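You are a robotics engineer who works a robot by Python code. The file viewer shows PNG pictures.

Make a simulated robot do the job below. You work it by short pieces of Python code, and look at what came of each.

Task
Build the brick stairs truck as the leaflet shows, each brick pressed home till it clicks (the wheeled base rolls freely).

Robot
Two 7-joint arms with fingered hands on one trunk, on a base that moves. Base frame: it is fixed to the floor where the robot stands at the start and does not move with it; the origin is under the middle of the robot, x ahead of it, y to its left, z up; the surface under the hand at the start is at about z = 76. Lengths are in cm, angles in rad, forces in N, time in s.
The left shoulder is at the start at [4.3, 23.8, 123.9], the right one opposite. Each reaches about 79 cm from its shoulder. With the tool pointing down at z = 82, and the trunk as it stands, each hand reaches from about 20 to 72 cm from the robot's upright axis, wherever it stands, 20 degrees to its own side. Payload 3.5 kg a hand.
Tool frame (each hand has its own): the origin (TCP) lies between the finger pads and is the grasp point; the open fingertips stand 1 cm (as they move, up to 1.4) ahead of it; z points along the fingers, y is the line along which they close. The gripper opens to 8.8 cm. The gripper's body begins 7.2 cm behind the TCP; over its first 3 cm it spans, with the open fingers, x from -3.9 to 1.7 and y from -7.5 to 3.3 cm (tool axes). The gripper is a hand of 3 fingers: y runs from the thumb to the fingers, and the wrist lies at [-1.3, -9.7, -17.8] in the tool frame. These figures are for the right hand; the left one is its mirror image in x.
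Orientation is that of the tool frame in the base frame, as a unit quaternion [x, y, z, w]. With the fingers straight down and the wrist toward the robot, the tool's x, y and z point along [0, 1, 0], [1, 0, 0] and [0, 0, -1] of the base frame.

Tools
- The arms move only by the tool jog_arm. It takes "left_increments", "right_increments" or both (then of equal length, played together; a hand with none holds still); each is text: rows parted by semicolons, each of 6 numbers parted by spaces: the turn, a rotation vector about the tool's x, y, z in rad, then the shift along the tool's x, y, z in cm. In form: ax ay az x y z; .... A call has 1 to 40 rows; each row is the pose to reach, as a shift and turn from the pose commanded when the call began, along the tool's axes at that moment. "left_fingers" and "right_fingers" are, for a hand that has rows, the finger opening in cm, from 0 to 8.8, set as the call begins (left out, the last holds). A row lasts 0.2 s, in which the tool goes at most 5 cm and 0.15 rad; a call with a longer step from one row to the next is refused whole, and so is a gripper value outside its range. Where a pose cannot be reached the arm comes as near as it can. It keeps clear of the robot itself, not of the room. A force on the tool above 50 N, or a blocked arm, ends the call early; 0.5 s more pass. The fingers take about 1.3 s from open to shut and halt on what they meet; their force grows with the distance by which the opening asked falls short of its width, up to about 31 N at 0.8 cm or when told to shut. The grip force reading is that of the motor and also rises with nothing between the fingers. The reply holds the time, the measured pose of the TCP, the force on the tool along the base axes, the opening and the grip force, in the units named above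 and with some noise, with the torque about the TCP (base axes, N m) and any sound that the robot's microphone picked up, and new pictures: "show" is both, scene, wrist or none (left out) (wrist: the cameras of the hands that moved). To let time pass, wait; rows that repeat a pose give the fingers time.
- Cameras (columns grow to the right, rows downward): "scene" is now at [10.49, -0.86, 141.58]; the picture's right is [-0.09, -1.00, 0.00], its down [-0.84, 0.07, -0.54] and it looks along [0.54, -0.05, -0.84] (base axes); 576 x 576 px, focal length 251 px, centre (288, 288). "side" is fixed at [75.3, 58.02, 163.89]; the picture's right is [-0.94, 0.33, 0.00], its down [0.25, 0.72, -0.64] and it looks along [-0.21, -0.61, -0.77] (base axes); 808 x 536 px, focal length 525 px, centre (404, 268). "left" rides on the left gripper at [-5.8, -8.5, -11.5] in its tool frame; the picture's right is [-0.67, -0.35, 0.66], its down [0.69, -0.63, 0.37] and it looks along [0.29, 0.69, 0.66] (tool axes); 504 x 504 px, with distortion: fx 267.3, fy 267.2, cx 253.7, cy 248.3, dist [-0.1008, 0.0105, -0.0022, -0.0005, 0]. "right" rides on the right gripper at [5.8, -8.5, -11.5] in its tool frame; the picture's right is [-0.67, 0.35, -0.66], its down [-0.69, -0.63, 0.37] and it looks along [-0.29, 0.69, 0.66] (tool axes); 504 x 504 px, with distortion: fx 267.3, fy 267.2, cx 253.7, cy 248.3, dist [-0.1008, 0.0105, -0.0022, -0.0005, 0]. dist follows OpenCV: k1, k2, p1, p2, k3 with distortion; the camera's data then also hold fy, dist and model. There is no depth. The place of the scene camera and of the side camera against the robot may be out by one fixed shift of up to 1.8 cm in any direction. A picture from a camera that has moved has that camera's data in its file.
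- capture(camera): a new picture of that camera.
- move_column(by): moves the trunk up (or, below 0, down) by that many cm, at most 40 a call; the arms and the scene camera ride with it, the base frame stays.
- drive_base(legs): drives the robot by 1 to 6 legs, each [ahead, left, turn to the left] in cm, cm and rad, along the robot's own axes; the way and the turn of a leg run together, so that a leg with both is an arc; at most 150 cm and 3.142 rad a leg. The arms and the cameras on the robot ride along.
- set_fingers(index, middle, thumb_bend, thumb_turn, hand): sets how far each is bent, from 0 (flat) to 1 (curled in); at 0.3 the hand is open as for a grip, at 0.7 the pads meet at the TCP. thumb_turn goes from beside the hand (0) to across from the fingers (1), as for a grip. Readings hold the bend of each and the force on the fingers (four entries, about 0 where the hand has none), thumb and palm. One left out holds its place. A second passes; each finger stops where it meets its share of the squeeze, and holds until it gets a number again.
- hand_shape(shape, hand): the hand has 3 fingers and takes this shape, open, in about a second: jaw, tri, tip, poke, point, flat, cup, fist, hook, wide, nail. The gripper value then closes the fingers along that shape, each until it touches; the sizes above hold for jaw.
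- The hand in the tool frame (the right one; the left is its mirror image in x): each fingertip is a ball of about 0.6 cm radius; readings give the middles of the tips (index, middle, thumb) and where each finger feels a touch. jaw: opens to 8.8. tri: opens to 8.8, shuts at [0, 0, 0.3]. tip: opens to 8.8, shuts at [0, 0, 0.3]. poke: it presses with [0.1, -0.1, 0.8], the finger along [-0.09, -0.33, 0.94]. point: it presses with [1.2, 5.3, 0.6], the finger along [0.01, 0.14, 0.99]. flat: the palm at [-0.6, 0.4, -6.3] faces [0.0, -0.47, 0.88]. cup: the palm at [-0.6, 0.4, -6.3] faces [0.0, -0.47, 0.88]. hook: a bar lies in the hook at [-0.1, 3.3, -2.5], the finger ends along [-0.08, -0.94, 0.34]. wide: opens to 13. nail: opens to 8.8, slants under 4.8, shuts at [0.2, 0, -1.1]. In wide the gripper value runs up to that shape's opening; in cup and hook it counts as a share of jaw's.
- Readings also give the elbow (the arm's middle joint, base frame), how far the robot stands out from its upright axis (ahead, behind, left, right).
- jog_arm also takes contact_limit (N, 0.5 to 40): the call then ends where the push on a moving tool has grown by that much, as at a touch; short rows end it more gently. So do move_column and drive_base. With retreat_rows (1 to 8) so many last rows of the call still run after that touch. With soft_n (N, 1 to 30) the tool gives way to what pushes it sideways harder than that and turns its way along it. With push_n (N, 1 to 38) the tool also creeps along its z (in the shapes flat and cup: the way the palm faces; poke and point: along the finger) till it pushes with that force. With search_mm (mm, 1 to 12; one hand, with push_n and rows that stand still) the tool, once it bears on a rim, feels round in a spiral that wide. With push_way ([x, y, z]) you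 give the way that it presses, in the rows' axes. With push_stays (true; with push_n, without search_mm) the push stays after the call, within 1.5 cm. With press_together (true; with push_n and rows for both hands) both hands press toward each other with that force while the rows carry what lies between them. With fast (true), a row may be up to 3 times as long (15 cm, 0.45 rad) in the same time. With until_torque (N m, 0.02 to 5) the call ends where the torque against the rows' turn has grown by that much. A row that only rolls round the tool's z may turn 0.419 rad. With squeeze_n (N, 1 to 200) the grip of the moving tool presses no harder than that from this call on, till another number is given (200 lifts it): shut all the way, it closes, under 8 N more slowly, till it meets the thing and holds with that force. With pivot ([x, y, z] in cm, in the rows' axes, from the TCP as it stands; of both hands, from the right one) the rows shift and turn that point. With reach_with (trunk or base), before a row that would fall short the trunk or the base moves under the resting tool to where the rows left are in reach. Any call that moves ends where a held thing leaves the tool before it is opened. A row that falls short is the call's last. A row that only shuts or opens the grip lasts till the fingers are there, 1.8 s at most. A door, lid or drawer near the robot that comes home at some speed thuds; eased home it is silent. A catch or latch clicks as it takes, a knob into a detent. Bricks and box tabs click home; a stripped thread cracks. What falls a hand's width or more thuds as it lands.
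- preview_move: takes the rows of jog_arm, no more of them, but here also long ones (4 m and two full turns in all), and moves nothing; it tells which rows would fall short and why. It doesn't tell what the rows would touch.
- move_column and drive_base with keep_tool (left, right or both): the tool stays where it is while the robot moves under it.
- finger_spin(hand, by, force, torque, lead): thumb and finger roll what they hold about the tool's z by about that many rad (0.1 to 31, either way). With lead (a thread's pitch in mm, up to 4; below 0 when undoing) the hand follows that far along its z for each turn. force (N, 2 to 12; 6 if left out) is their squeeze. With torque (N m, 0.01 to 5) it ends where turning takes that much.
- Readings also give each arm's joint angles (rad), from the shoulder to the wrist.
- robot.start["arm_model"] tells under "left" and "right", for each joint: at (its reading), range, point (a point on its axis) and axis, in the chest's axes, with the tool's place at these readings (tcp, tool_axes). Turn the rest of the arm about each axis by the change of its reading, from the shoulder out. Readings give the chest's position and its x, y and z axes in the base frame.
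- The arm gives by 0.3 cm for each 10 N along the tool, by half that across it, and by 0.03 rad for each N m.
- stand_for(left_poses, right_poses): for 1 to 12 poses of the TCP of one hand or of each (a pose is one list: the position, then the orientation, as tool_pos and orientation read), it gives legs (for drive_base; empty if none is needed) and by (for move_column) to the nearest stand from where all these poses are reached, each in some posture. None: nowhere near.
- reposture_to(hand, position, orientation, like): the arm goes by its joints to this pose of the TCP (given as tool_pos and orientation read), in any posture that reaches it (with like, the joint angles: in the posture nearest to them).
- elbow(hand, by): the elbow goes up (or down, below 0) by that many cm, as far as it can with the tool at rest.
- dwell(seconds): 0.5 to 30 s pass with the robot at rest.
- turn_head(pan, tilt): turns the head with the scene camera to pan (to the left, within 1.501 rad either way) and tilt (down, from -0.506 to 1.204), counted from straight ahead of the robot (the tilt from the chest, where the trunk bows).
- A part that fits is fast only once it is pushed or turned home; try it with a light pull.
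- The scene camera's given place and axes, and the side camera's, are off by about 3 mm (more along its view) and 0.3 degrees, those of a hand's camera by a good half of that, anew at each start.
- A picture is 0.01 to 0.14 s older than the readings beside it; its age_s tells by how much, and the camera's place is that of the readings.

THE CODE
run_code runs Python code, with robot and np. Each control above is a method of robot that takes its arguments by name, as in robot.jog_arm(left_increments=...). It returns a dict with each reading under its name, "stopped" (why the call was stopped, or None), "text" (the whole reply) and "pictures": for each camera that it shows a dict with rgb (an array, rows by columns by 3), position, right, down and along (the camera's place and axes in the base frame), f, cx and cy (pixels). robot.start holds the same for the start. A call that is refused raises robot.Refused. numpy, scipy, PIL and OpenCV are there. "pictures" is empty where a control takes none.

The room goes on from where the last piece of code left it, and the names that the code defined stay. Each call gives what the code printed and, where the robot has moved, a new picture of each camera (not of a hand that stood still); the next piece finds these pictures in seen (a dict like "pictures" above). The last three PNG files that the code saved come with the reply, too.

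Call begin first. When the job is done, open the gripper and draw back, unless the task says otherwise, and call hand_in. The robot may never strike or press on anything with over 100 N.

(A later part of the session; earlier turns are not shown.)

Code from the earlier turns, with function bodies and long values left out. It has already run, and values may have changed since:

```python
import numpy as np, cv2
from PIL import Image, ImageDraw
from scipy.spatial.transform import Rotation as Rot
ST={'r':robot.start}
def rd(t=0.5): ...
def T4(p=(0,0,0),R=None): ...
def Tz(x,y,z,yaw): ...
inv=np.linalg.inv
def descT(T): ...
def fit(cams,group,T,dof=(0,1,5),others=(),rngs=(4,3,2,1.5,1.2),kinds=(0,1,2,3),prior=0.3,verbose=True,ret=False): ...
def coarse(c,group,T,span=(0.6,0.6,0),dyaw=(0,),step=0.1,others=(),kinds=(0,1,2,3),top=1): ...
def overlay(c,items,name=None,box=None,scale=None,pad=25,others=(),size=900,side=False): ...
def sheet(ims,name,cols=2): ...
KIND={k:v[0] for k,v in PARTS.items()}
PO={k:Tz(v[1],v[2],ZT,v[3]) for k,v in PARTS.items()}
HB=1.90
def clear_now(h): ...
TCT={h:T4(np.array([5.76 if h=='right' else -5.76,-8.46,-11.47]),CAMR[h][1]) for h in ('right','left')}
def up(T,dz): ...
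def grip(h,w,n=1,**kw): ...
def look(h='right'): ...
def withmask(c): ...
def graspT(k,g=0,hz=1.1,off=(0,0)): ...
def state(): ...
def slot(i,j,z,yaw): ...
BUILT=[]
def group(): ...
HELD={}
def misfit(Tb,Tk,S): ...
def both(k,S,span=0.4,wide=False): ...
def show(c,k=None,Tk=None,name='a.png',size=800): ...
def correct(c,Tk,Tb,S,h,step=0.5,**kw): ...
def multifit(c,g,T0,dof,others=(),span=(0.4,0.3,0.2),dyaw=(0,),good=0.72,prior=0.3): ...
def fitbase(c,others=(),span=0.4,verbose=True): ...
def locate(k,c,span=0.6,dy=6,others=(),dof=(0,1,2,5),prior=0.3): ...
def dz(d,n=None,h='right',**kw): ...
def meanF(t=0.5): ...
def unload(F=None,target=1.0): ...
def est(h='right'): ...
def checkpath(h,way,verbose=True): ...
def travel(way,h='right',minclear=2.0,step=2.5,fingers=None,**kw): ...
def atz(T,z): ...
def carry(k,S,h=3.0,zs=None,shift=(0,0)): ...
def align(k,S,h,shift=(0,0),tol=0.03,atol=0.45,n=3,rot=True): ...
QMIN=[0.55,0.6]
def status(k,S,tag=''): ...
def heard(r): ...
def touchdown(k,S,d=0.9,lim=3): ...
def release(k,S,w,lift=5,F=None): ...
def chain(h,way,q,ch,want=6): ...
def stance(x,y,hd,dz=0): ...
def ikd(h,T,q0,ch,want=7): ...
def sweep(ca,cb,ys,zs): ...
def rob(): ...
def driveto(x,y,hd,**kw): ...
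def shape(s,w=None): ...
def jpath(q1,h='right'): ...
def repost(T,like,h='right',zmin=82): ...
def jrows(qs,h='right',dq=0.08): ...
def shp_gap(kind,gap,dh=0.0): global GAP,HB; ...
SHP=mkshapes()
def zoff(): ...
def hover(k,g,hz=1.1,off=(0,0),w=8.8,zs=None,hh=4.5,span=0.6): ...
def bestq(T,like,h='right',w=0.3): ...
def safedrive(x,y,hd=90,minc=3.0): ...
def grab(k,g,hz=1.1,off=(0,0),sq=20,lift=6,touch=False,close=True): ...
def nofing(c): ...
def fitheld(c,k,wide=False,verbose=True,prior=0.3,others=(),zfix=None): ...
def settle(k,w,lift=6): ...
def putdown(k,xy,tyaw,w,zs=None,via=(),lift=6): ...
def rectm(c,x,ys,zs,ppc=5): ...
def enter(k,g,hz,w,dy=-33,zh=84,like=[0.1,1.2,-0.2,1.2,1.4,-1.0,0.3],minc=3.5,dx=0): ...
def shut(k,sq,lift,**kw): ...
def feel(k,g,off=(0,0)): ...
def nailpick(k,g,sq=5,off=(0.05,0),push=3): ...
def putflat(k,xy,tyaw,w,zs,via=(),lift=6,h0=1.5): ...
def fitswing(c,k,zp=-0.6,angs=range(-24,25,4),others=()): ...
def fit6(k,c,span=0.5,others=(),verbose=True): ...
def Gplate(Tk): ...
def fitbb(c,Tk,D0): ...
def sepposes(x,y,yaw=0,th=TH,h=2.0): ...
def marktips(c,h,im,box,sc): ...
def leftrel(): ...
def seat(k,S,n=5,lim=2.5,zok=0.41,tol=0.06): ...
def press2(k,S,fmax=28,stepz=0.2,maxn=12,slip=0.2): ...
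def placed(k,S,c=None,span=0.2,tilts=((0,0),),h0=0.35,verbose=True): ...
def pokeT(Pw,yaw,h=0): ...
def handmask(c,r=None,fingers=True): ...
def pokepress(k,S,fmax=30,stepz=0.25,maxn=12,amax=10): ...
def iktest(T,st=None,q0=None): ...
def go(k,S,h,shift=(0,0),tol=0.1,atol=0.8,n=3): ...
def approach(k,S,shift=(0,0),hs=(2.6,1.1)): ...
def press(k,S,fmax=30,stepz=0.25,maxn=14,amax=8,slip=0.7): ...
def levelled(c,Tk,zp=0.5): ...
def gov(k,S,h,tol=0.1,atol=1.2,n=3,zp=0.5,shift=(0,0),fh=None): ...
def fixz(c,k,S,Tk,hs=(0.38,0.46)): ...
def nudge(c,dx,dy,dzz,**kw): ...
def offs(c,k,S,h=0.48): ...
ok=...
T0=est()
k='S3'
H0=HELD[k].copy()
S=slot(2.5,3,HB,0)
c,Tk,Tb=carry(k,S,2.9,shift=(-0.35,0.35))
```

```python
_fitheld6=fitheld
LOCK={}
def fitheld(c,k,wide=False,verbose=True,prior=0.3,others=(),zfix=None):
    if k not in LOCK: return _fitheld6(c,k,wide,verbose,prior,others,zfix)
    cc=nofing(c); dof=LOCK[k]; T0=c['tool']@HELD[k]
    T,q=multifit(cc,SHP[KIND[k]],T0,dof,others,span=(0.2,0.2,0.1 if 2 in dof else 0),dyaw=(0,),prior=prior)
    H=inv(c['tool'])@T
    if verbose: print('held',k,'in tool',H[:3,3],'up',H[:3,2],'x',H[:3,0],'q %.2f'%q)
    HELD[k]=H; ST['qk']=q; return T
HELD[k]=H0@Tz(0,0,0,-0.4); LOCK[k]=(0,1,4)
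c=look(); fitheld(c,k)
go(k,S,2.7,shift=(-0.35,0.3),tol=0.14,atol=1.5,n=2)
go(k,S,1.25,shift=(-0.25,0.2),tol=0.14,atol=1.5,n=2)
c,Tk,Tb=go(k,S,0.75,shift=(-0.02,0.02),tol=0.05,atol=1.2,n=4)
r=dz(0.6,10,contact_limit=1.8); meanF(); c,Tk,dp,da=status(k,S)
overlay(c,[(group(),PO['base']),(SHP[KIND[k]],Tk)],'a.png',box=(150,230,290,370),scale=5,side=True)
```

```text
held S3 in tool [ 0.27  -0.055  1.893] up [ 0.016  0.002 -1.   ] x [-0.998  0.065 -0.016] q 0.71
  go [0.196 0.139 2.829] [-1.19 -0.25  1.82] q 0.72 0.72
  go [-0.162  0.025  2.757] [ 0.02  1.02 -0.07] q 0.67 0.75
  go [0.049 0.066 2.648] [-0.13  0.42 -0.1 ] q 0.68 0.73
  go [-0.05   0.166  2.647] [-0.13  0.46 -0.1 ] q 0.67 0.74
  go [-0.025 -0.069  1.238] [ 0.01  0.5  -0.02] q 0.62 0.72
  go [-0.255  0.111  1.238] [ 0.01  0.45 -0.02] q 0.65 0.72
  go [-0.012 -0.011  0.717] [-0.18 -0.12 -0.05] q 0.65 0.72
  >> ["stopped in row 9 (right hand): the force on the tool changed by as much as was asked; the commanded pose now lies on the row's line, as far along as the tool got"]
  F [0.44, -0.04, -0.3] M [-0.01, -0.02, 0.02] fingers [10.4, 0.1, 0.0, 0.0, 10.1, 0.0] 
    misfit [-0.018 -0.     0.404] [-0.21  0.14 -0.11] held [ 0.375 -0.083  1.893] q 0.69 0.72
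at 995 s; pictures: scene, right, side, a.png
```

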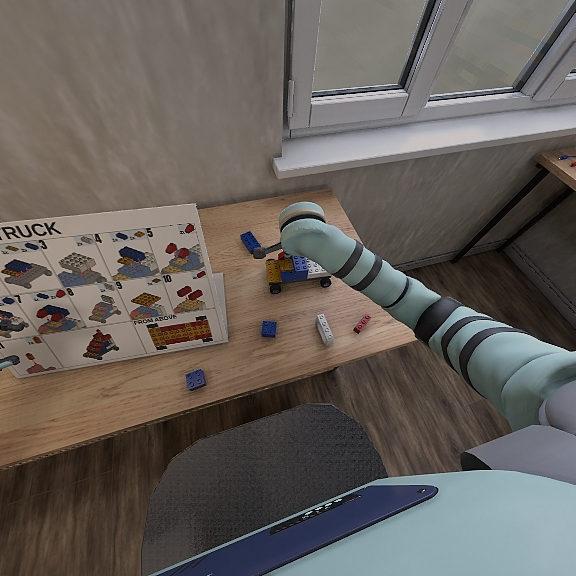

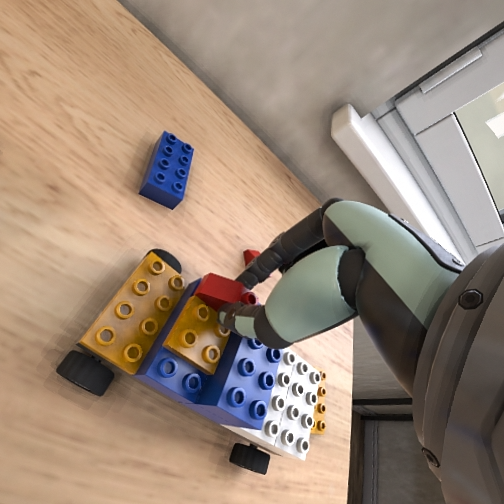

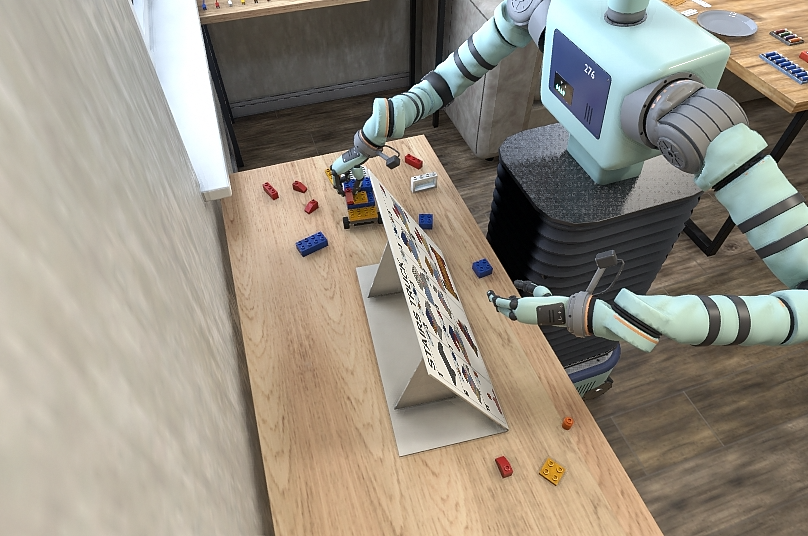

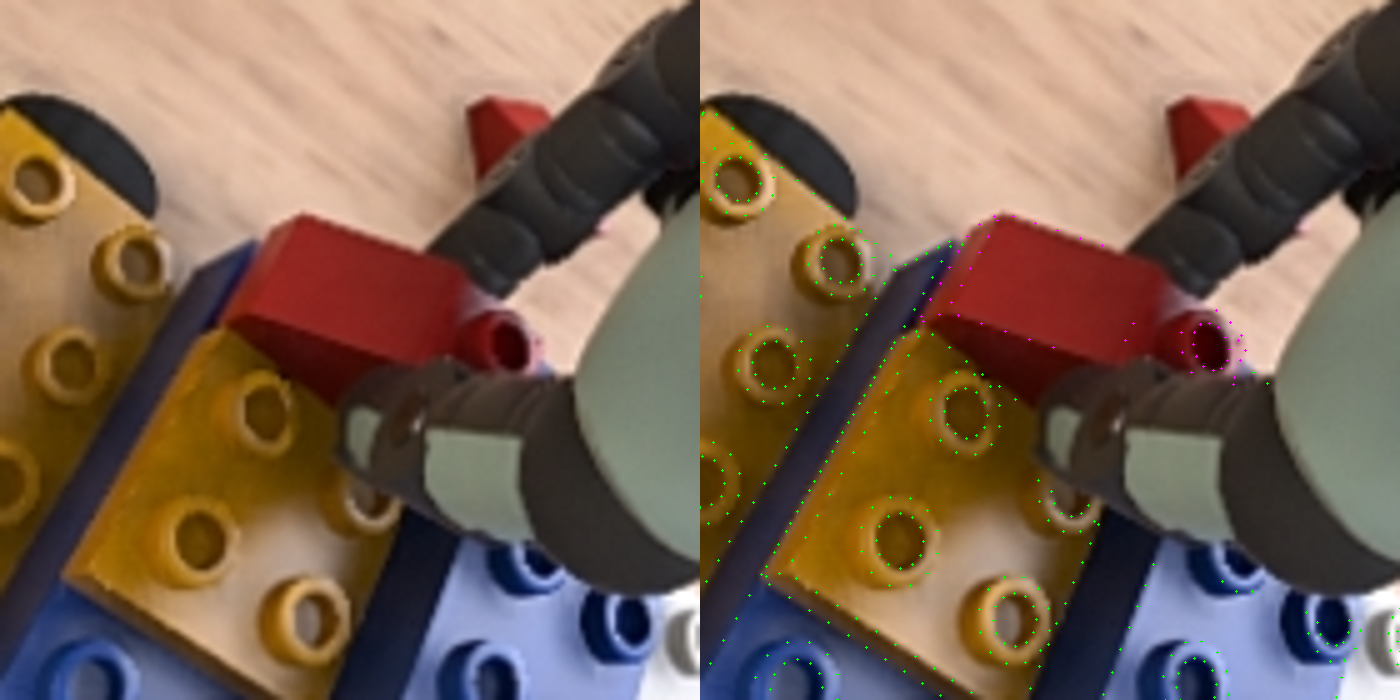

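```python
def presslight(k,S,fmax=9,stepz=0.15,maxn=10,amax=10):
    ok=False
    for i in range(maxn):
        r=dz(stepz,2); ok|=heard(r); F=meanF(); ok|=heard(ST['r']); c,Tk,dp,da=status(k,S); print('      ',ST['r']['right_width'],ST['r'].get('right_touch'))
        if ok or F[2]>fmax or np.abs(da).max()>amax: break
    return ok,F
ok,F=presslight(k,S); print(ok)
c=look(); overlay(c,[(group(),PO['base']),(SHP[KIND[k]],c['tool']@HELD[k])],'a.png',box=(150,230,290,370),scale=5,side=True)
```

```text
F [-2.3, 0.35, 4.14] M [0.01, 0.06, 0.06] fingers [9.7, 0.0, 0.1, 0.0, 13.2, 0.1] 
    misfit [0.007 0.038 0.369] [ 0.16 -0.07 -0.03] held [ 0.364 -0.102  1.893] q 0.69 0.71
       1.2 [[0.04, 0.66, 0.32], None, [0.12, -0.97, 0.26]]
  F [-1.46, 0.35, 8.19] M [0.02, 0.1, 0.02] fingers [10.7, 0.0, 0.0, 0.1, 17.5, 0.0] 
    misfit [-0.003  0.035  0.357] [ 0.21  0.37 -0.04] held [ 0.374 -0.084  1.893] q 0.72 0.73
       1.23 [[0.09, 0.78, 0.3], None, [-0.06, -1.11, 0.49]]
  F [-2.11, 0.12, 10.57] M [0.03, 0.15, 0.01] fingers [10.8, 0.1, 0.0, 0.0, 20.1, 0.0] 
    misfit [0.003 0.038 0.348] [ 0.19  0.25 -0.03] held [ 0.364 -0.078  1.893] q 0.70 0.72
       1.24 [[0.13, 0.69, 0.27], None, [-0.02, -1.11, 0.46]]
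False
at 999 s; pictures: scene, side, a.png
```

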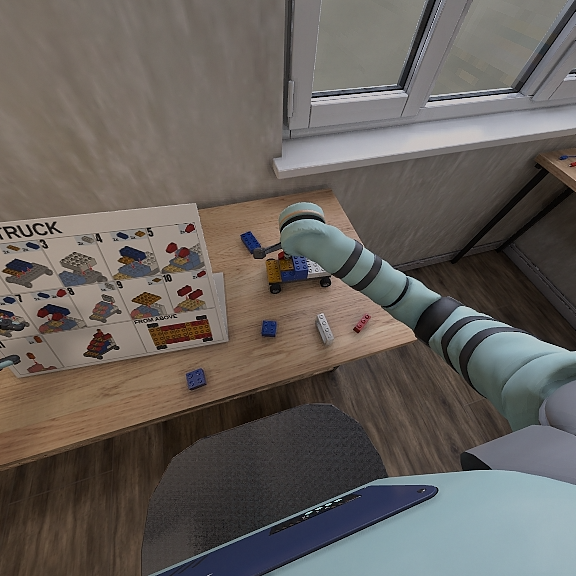

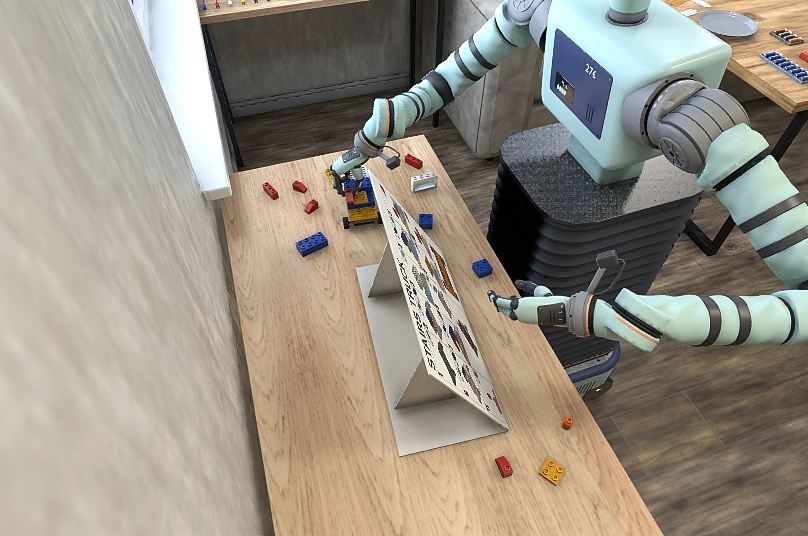

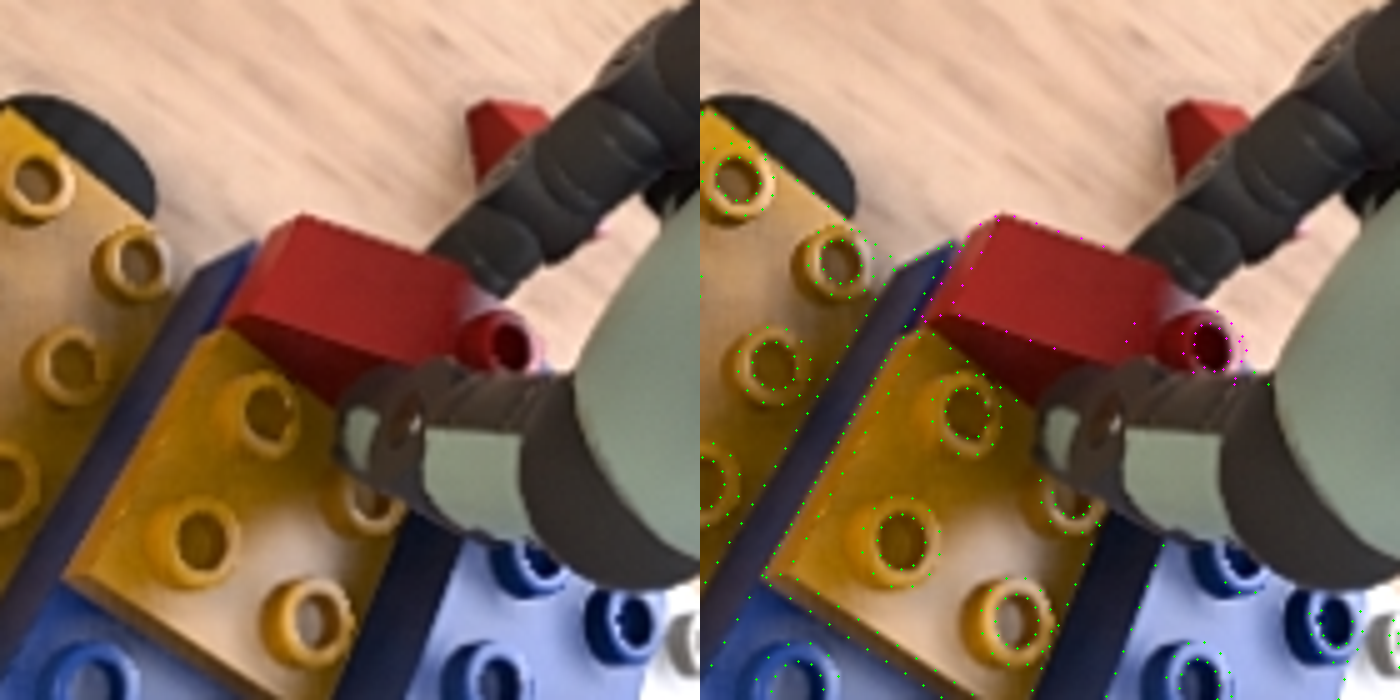

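```python
def unload2(F,tgt=0.8,n=5):
    for i in range(n):
        if F[2]<tgt: break
        dz(-max(0.06,(F[2]-0.3)/28),1); F=meanF()
    return F
unload2(F); status(k,S)
grip('right',2.1,2); r=rd(0.5); print(r['right_finger forces'],r['right_width'])
dz(-3,6)
c,T,dp,da=placed(k,S,h0=0.35)
overlay(c,[(group(),PO['base']),(SHP[KIND[k]],T)],'a.png',box=(140,230,280,370),scale=5,side=True)
```

```text
F [-0.28, -0.15, 1.76] M [0.02, 0.01, -0.01] fingers [11.2, 0.0, 0.0, 0.0, 12.0, 0.0] 
  F [-1.13, 0.36, 1.43] M [-0.01, 0.03, 0.07] fingers [10.2, 0.0, 0.0, 0.0, 11.3, 0.1] 
  F [0.73, -0.34, -0.85] M [0.02, -0.02, 0.07] fingers [10.9, 0.0, 0.0, 0.0, 10.6, 0.0] 
    misfit [-0.054  0.023  0.534] [0.35 1.4  0.89] held [ 0.377 -0.045  1.893] q 0.56 0.35
[0.0, 0.0, 0.1, 0.0, 0.1, 0.0] 2.18
  placed S3 [-0.04  -0.069  0.444] [-1.74  0.32 -0.02] q 0.78 0.76
at 1007 s; pictures: scene, right, side, a.png
```

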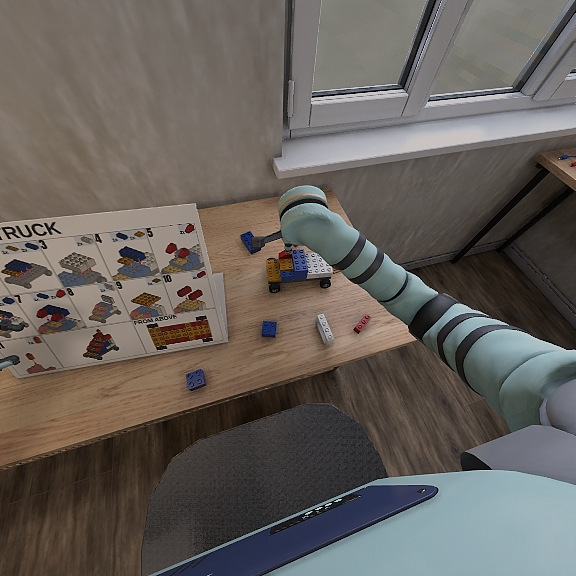

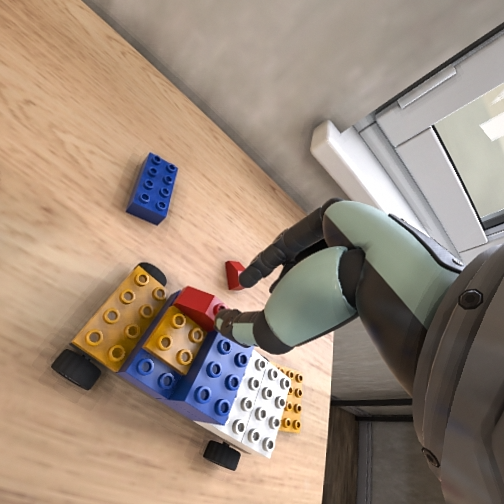

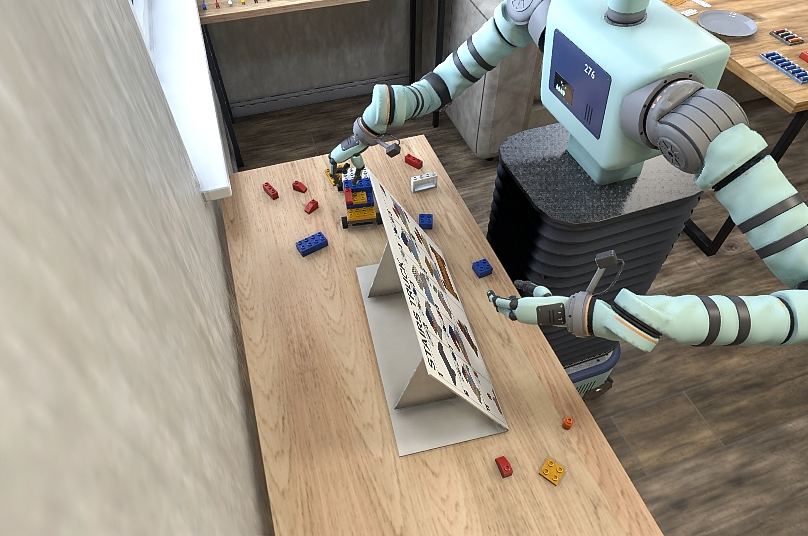

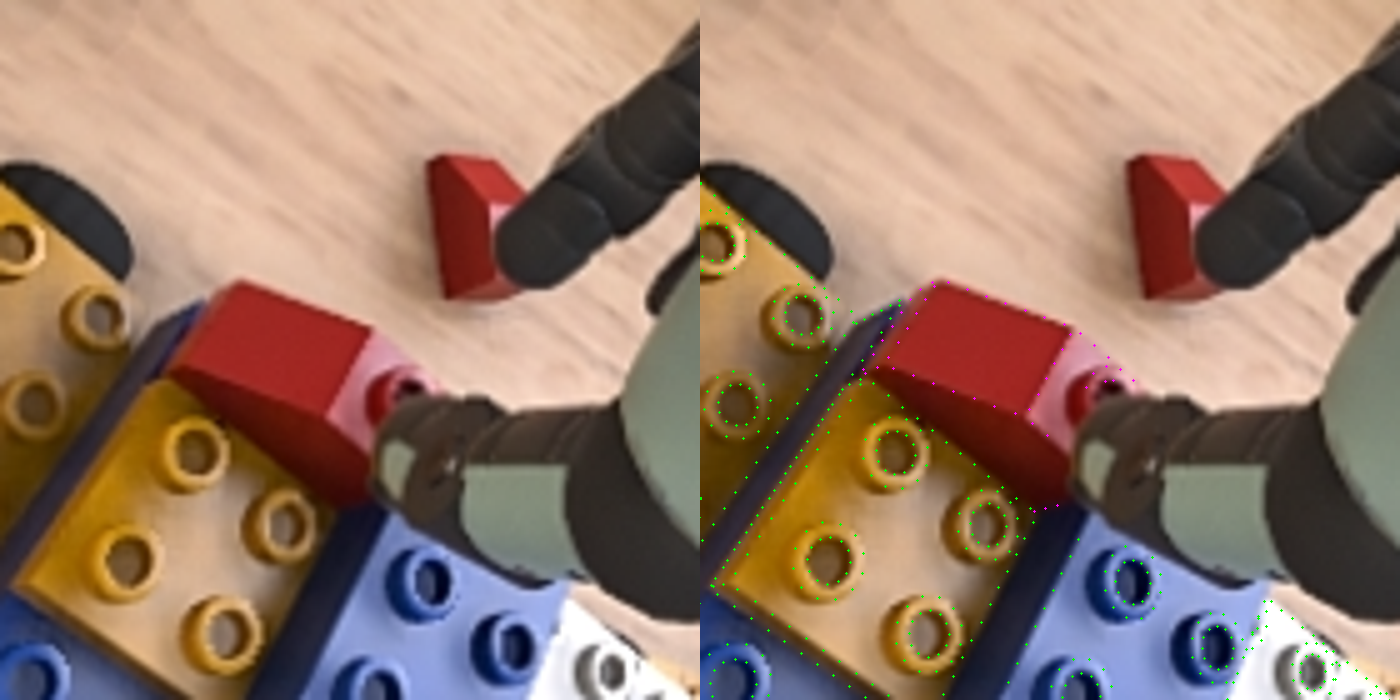

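```python
S3slot=S.copy(); BUILT.append((k,up(S,0.38)))
T0=est(); travel([atz(T0,88.5)])
k='S1'
c=hover(k,90,hz=1.6,off=(-0.25,0),w=3.2,zs=88.5)
def slopepick(k,lift=7.5,hz=1.62):
    c=grab(k,90,hz=hz,off=(-0.25,0),sq=12,lift=0)
    LOCK[k]=(0,1,4)
    dz(-1.2,3); c=look(); Tk=fitheld(c,k); print('touch',ST['r'].get('right_touch'),ST['r']['right_width'])
    assert ST['qk']>0.55
    dz(-(lift-1.2),7); c=look(); Tk=fitheld(c,k); overlay(c,[(SHP[KIND[k]],Tk)],'h.png',size=450,pad=25,side=True)
slopepick(k,lift=9)
S=slot(2.5,0,HB,0)
c,Tk,Tb=carry(k,S,2.9,shift=(-0.35,-0.35))
```

```text
path: leaflet 7.2 wall 25.2 table 11.1 ikerr 0.00 q [ 0.7   0.45 -0.45  1.93  0.95 -2.19  1.62]
travel -> [59.08, -30.52, 88.48] F [0.3, -0.4, 0.6] q [ 0.7   0.44 -0.44  1.94  0.95 -2.2   1.63] clear [7.1, 18.0, 25.1, 11.0] 
path: leaflet 7.1 wall 16.4 table 11.0 ikerr 0.00 q [ 0.83  0.57 -0.1   1.06  1.47 -1.52 -0.35]
travel -> [68.71, -43.54, 82.23] F [0.1, -0.6, 0.4] q [ 0.83  0.66 -0.26  1.09  1.58 -1.42 -0.33] clear [29.5, 18.0, 16.4, 15.0] 
S1 p=[ 68.329 -43.211  75.847] yaw=-43.30 pitch=0.00 roll=0.00 q 0.92 moved [-0.235  0.025  0.   ] -0.12
S1 p=[ 68.329 -43.211  75.847] yaw=-43.28 pitch=0.00 roll=0.00 q 0.91 moved [-0.  0.  0.] 0.02
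S1 p=[ 68.334 -43.164  75.847] yaw=-43.16 pitch=0.00 roll=0.00 q 0.93 moved [0.006 0.046 0.   ] 0.12
S1 p=[ 68.327 -43.156  75.847] yaw=-43.70 pitch=0.00 roll=0.00 q 0.88 moved [-0.007  0.008  0.   ] -0.54
S1 p=[ 68.253 -43.342  75.847] yaw=-43.53 pitch=0.00 roll=0.00 q 0.86 moved [-0.074 -0.186  0.   ] 0.17
S1 p=[ 68.367 -43.282  75.847] yaw=-43.65 pitch=0.00 roll=0.00 q 0.91 moved [0.114 0.06  0.   ] -0.12
z samples [77.79 77.8  77.8  77.71 77.66 77.79] tcp above table 1.91 off (array([-0.009,  0.002,  0.059]), array([ 0.149,  0.032, -0.009]))
grip 0 1.05 [11.7, 0.0, 0.1, 0.1, 11.7, 0.0] [[0.09, 0.96, 0.33], None, [-0.01, -0.68, 0.29]] [-0.64, -0.07, -0.1] [[0.08, 1.14, 0.35], [-0.69, -0.22, -4.67], [0.11, -0.98, 0.24]]
S1 p=[ 68.496 -43.152  75.847] yaw=-41.38 pitch=0.00 roll=0.00 q 0.87 moved [0.129 0.13  0.   ] 2.27
  in tool [0.259 0.181 1.911]
held S1 in tool [0.287 0.178 1.91 ] up [-0.02  -0.001 -1.   ] x [-0.999  0.039  0.02 ] q 0.79
touch [[0.15, 0.94, 0.28], None, [0.0, -0.56, 0.38]] 1.05
held S1 in tool [0.396 0.185 1.908] up [-0.056  0.001 -0.998] x [-0.998  0.039  0.056] q 0.75
path: leaflet 7.4 wall 16.5 table 9.1 ikerr 0.00 q [ 0.6   0.44 -0.56  2.06  0.93 -2.31  1.78]
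travel -> [53.88, -29.33, 85.78] F [-0.3, -0.1, -0.6] q [ 0.61  0.46 -0.56  2.07  0.96 -2.32  1.81] clear [7.4, 18.0, 30.2, 9.4] 
held S1 in tool [0.482 0.198 1.903] up [-0.094  0.002 -0.996] x [-0.995  0.039  0.094] q 0.65
base p=[ 56.133 -33.036  78.956] yaw=-99.72 pitch=0.00 roll=0.00 q 0.76 moved [-0.034  0.089  0.02 ]
  misfit [-0.351 -0.257  2.924] [-0.27  2.68 -0.3 ]
at 1025 s; pictures: scene, right, side, h.png, a.png
```

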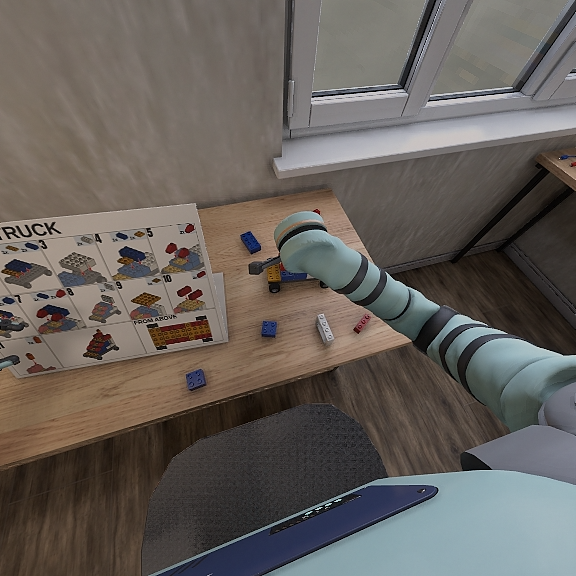

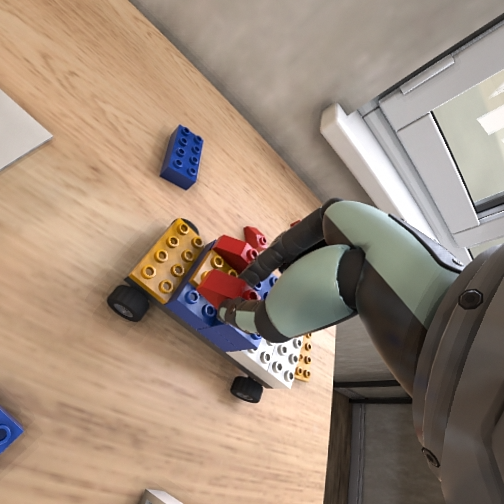

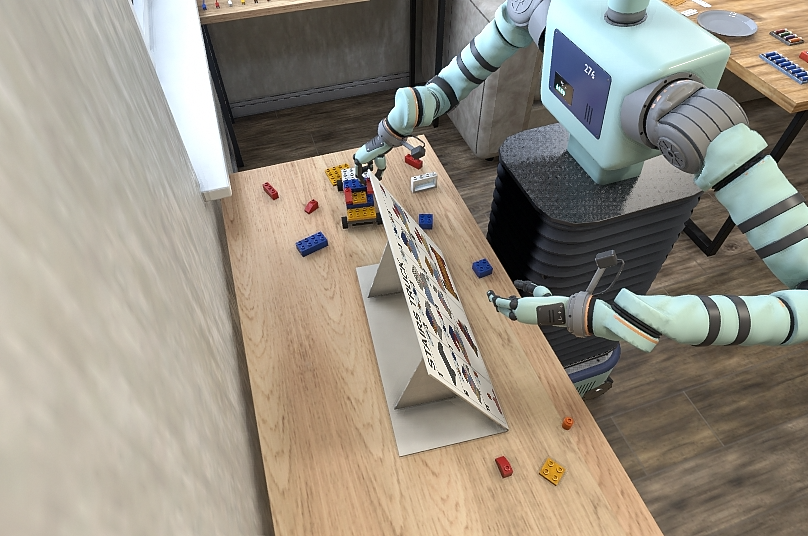

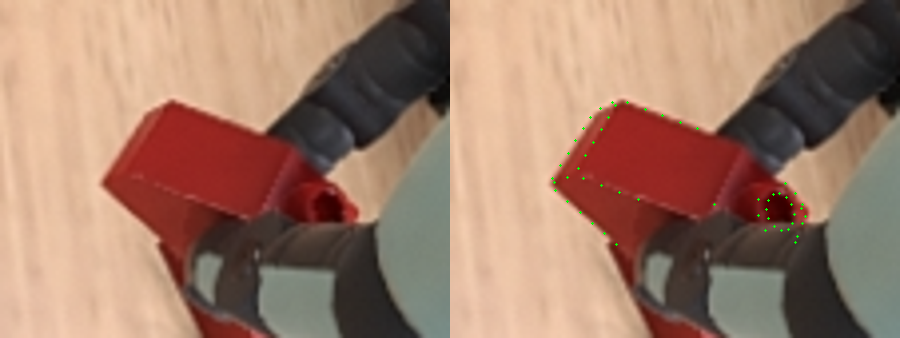

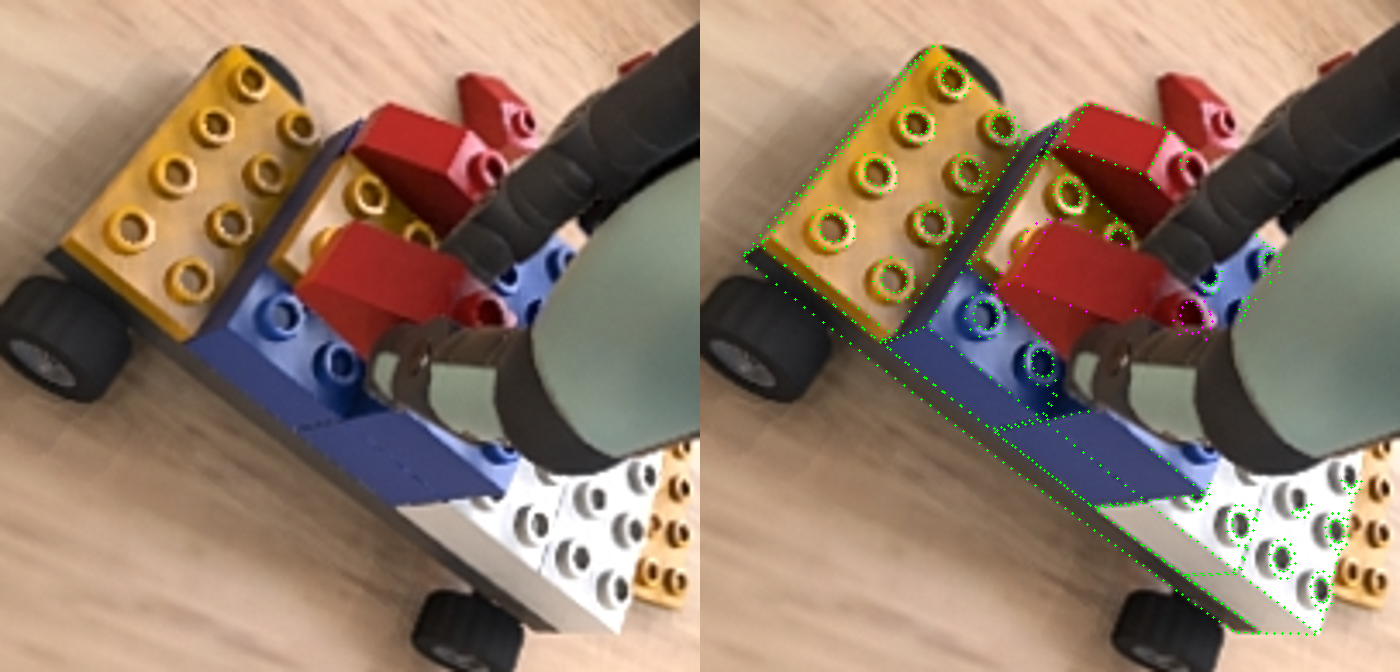

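```python
c=look(); Hs=HELD[k].copy(); _fitheld6(c,k); print(descT(inv(Hs)@HELD[k])); HELD[k]=Hs
go(k,S,1.25,shift=(-0.3,-0.2),tol=0.15,atol=2,n=2)
c,Tk,Tb=go(k,S,0.75,shift=(-0.02,-0.0),tol=0.05,atol=1.5,n=4)
r=dz(0.6,10,contact_limit=1.8); F=meanF(); c,Tk,dp,da=status(k,S)
overlay(c,[(group(),PO['base']),(SHP[KIND[k]],Tk)],'a.png',box=(150,230,290,370),scale=5,side=True); print(clear_now('right'))
```

```text
held S1 in tool [0.393 0.123 1.842] up [-0.013  0.015 -1.   ] change [ 0.08  -0.079  0.069] [-0.8  -4.64 -3.58] q 0.70
p=[ 0.08  -0.079  0.069] yaw=-3.56 pitch=-4.67 roll=-0.66
  go [-0.046 -0.057  2.924] [-0.27  2.49 -0.3 ] q 0.63 0.76
  go [-0.205 -0.064  1.311] [0.36 0.08 0.15] q 0.64 0.76
  go [ 0.26  -0.024  1.167] [-0.31 -2.97  0.24] q 0.49 0.76
Traceback (most recent call last):
  File "code152", line 2, in <module>
    go(k,S,1.25,shift=(-0.3,-0.2),tol=0.15,atol=2,n=2)
    ~~^^^^^^^^^^^^^^^^^^^^^^^^^^^^^^^^^^^^^^^^^^^^^^^^
  File "code128", line 6, in go
    assert ST['qk']>QMIN[0] and ST['qb']>QMIN[1],'poor fit'
           ^^^^^^^^^^^^^^^^^^^^^^^^^^^^^^^^^^^^^
AssertionError: poor fit
at 1027 s; pictures: scene, right, side
```

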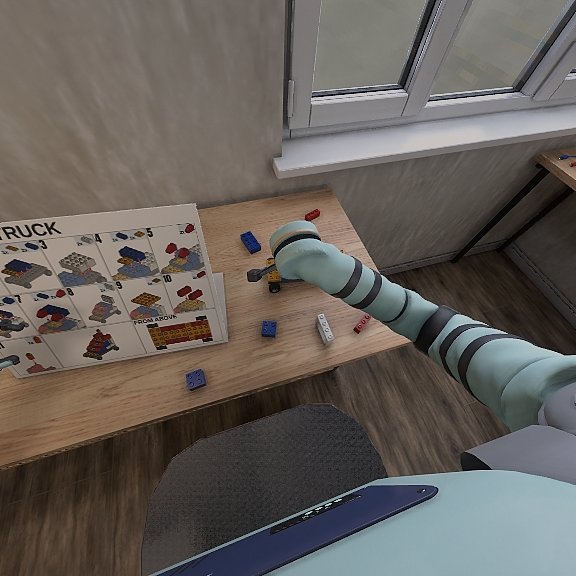

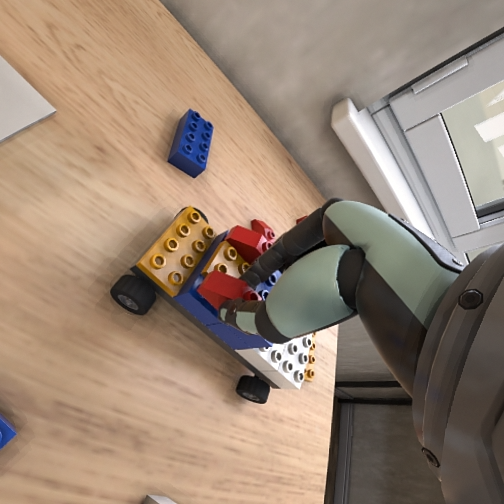

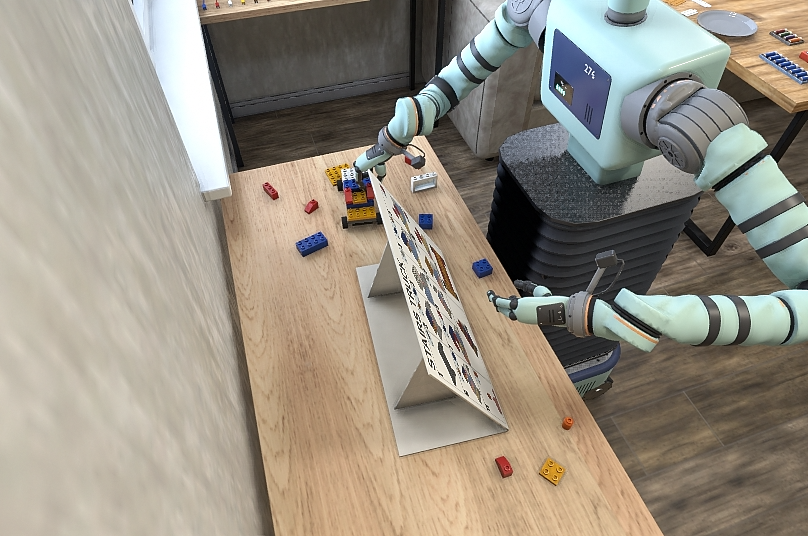

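```python
c=look(); cc=nofing(c); ims=[]; box=(185,255,275,335)
ims.append(Image.fromarray(c['rgb']).crop(box).resize((720,640),Image.BICUBIC))
Hs=HELD[k].copy(); res=[]
for yw in (-4,-2,0,2):
    for pt in (-4,0,4):
        T0=c['tool']@Hs@T4((0,0,1.6))@T4(R=Rot.from_euler('zy',[yw,pt],degrees=True))@T4((0,0,-1.6))
        T=coarse(cc,SHP['slope'],T0,span=(0.2,0.2,0.1)); T,q,_=fit(cc,SHP['slope'],T,dof=range(6),rngs=(1.6,1.2,1.2),verbose=False,ret=True)
        H=inv(c['tool'])@T; res.append((q,H)); print(yw,pt,'q %.2f'%q,H[:3,3],'up',H[:3,2],'x',H[:3,0])
res.sort(key=lambda a:-a[0])
ims.append(overlay(c,[(SHP['slope'],c['tool']@res[0][1])],box=box,scale=8))
sheet(ims,'a.png')
```

```text
-4 -4 q 0.66 [0.337 0.048 1.776] up [ 0.005  0.016 -1.   ] x [-0.999 -0.043 -0.006]
-4 0 q 0.66 [0.336 0.052 1.781] up [ 0.004  0.016 -1.   ] x [-0.999 -0.042 -0.004]
-4 4 q 0.66 [0.333 0.065 1.796] up [ 0.002  0.015 -1.   ] x [-0.999 -0.041 -0.003]
-2 -4 q 0.68 [0.334 0.057 1.79 ] up [ 0.002  0.017 -1.   ] x [-0.999 -0.041 -0.002]
-2 0 q 0.44 [0.543 0.147 1.944] up [-0.103  0.032 -0.994] x [-0.994  0.045  0.104]
-2 4 q 0.50 [0.607 0.019 1.751] up [-0.112  0.021 -0.993] x [-0.993  0.023  0.113]
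0 -4 q 0.66 [0.334 0.058 1.788] up [ 0.002  0.016 -1.   ] x [-0.999 -0.04  -0.003]
0 0 q 0.46 [0.379 0.219 2.038] up [-0.039  0.036 -0.999] x [-0.999  0.024  0.039]
0 4 q 0.50 [0.57  0.111 1.894] up [-0.143  0.035 -0.989] x [-0.988  0.048  0.144]
2 -4 q 0.70 [0.334 0.059 1.789] up [ 0.001  0.016 -1.   ] x [-0.999 -0.039 -0.002]
2 0 q 0.66 [0.335 0.055 1.784] up [ 0.002  0.016 -1.   ] x [-0.999 -0.04  -0.003]
2 4 q 0.53 [0.511 0.212 2.073] up [-0.176  0.064 -0.982] x [-0.981  0.067  0.181]
at 1027 s; pictures: a.png
```

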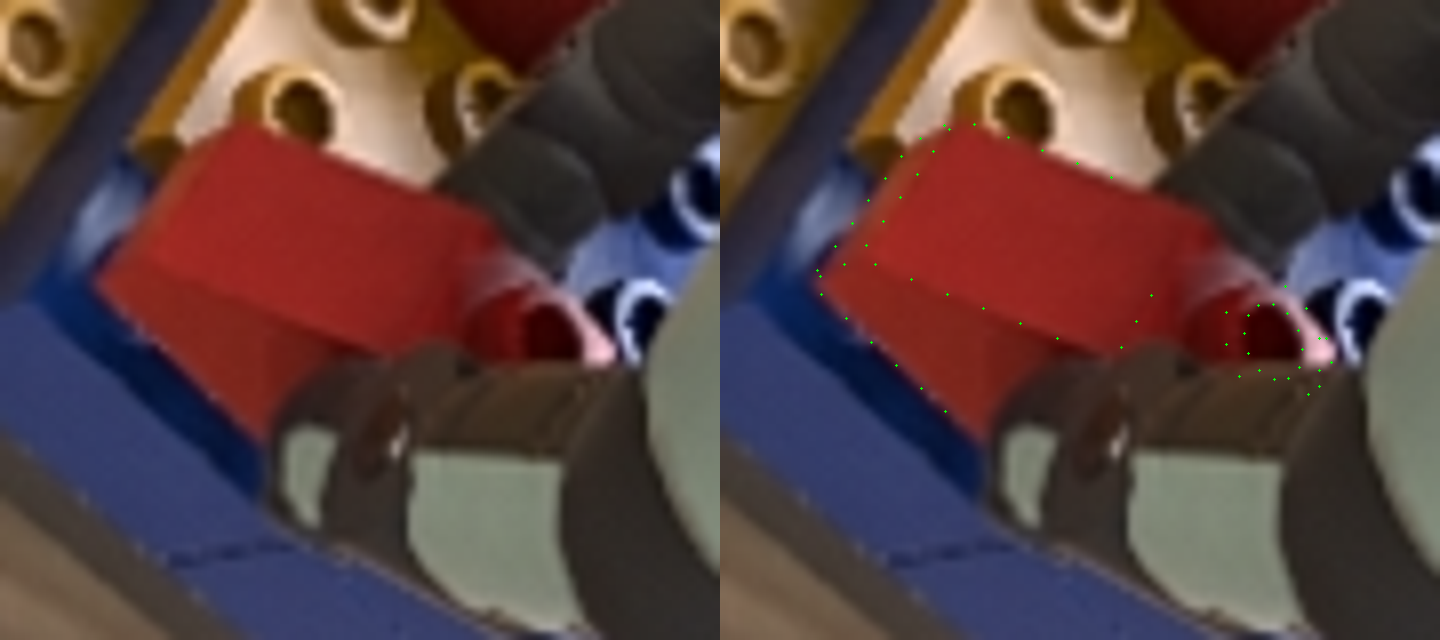

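```python
H=res[0][1].copy(); v=H[:3,3]-TCT['right'][:3,3]; H[:3,3]+=v*(1.87-H[2,3])/v[2]
HELD[k]=H; LOCK[k]=(0,1,4,5); fitheld(c,k)
QMIN[0]=0.5
go(k,S,1.25,shift=(-0.25,-0.15),tol=0.15,atol=2,n=2); print(HELD[k][:3,3],HELD[k][:3,2],HELD[k][:3,0])
c,Tk,Tb=go(k,S,0.75,shift=(-0.02,-0.0),tol=0.05,atol=1.5,n=4); print(HELD[k][:3,3],HELD[k][:3,2],HELD[k][:3,0])
r=dz(0.6,10,contact_limit=1.8); F=meanF(); c,Tk,dp,da=status(k,S)
overlay(c,[(group(),PO['base']),(SHP[KIND[k]],Tk)],'a.png',box=(150,230,290,370),scale=5,side=True); print(clear_now('right'))
```

```text
held S1 in tool [0.309 0.123 1.87 ] up [-0.009  0.016 -1.   ] x [-1.    -0.03   0.008] q 0.67
  go [ 0.222 -0.126  1.213] [-1.11 -4.93 -3.84] q 0.67 0.74
  go [ 0.002 -0.046  1.26 ] [-0.04  0.22  0.28] q 0.71 0.77
[0.309 0.122 1.87 ] [-0.01   0.016 -1.   ] [-1.    -0.024  0.01 ]
  go [-0.23  -0.193  1.259] [-0.04  0.37  0.38] q 0.72 0.76
  go [-0.113 -0.003  0.789] [-0.12 -0.17 -0.17] q 0.70 0.77
  go [0.012 0.005 0.73 ] [ 0.38 -0.12 -0.44] q 0.68 0.79
[0.31  0.121 1.87 ] [-0.011  0.016 -1.   ] [-1.    -0.026  0.011]
  >> ["stopped in row 2 (right hand): the force on the tool changed by as much as was asked; the commanded pose now lies on the row's line, as far along as the tool got"]
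  F [-0.05, 0.13, 0.18] M [0.01, -0.03, -0.03] fingers [12.5, 0.1, 0.1, 0.0, 12.7, 0.1] 
    misfit [0.009 0.03  0.697] [ 0.34 -0.03 -0.34] held [0.302 0.093 1.87 ] q 0.69 0.77
(np.float64(8.0), 18, np.float64(29.8), np.float64(10.2))
at 1032 s; pictures: scene, right, side, a.png
```

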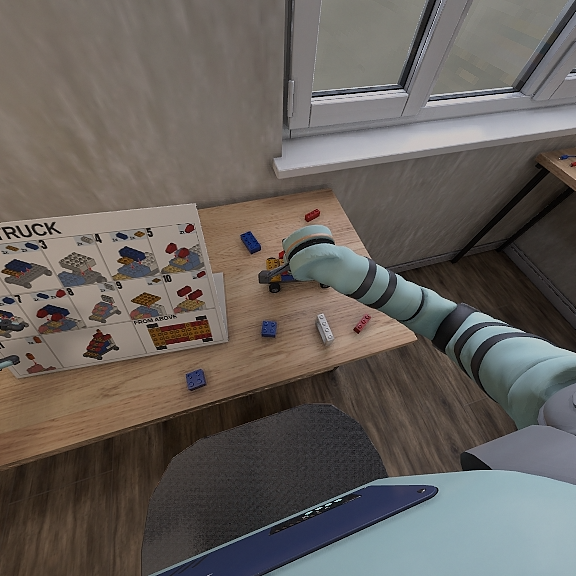

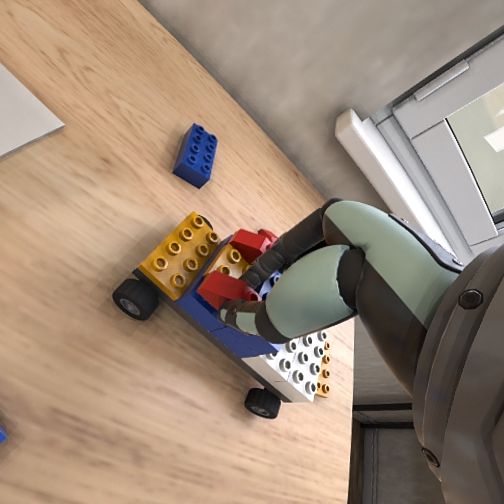

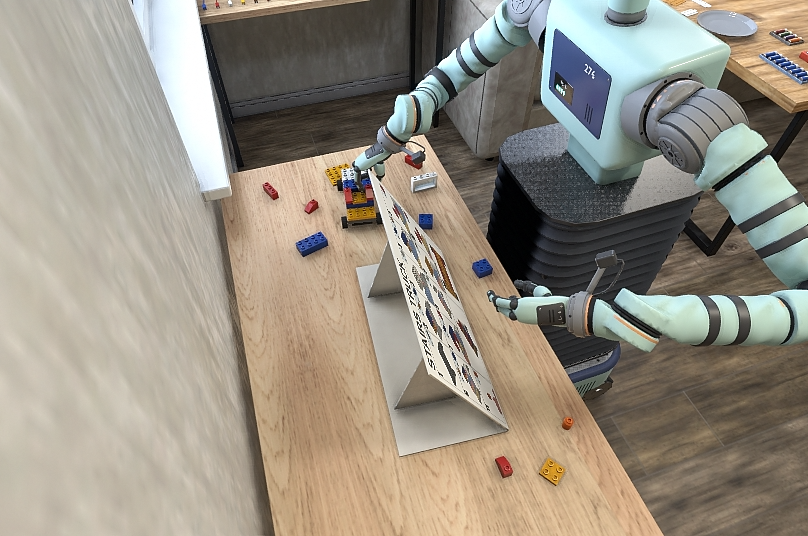

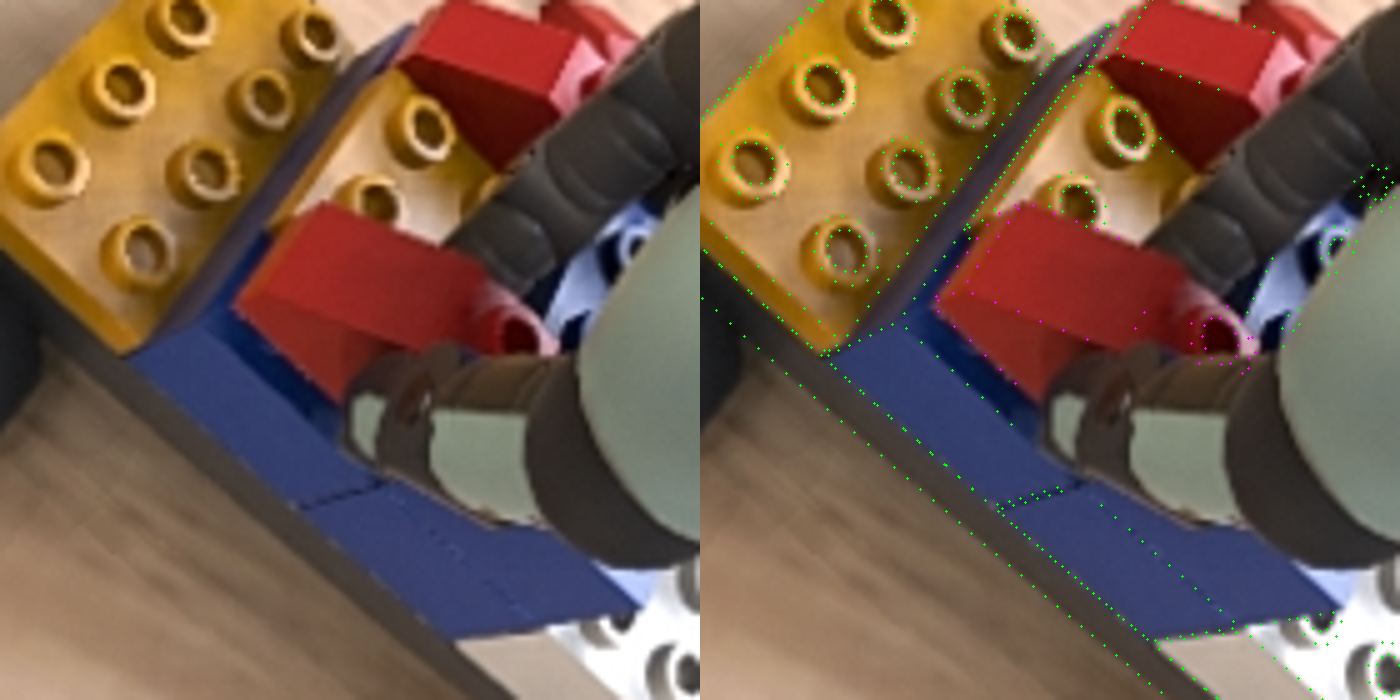

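```python
ok,F=presslight(k,S,fmax=4.5,stepz=0.12,maxn=7); print(ok)
c=look(); overlay(c,[(group(),PO['base']),(SHP[KIND[k]],c['tool']@HELD[k])],'a.png',box=(150,230,290,370),scale=5,side=True)
```

```text
F [-0.17, -0.05, 0.14] M [0.02, -0.01, 0.0] fingers [12.7, 0.0, 0.1, 0.1, 12.6, 0.1] 
    misfit [ 0.006 -0.01   0.656] [ 0.34 -0.31 -0.37] held [0.298 0.092 1.87 ] q 0.61 0.78
       1.12 [[-0.02, 0.94, 0.27], None, [0.09, -0.73, 0.29]]
  F [-0.51, 0.17, -0.31] M [0.02, 0.03, -0.06] fingers [11.6, 0.0, 0.1, 0.0, 12.1, 0.0] 
    misfit [-0.033 -0.076  0.522] [ 0.36 -0.19  3.66] held [0.289 0.075 1.87 ] q 0.70 0.80
       1.12 [[0.08, 0.9, 0.24], None, [0.01, -0.67, 0.31]]
  F [-1.6, 0.06, 1.72] M [-0.02, 0.0, 0.0] fingers [11.2, 0.0, 0.0, 0.1, 12.2, 0.1] 
    misfit [-0.03  -0.025  0.432] [ 0.27 -0.16  2.27] held [0.315 0.088 1.87 ] q 0.68 0.79
       1.12 [[0.17, 0.75, 0.33], None, [-0.01, -0.68, 0.36]]
  F [0.61, 0.16, 2.36] M [0.02, 0.01, 0.01] fingers [12.2, 0.0, 0.0, 0.0, 11.8, 0.0] 
    misfit [-0.022 -0.01   0.354] [0.42 1.74 1.22] held [0.343 0.128 1.87 ] q 0.70 0.77
       1.12 [[0.13, 0.94, 0.3], None, [0.12, -0.71, 0.2]]
  F [-1.35, 0.38, 5.81] M [0.03, -0.04, -0.04] fingers [14.5, 0.0, 0.0, 0.0, 13.0, 0.0] 
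    misfit [-0.025  0.024  0.292] [0.36 2.15 1.18] held [0.342 0.131 1.87 ] q 0.68 0.79
       1.12 [[0.03, 0.93, 0.34], None, [0.11, -0.69, 0.39]]
False
at 1039 s; pictures: scene, right, side, a.png
```

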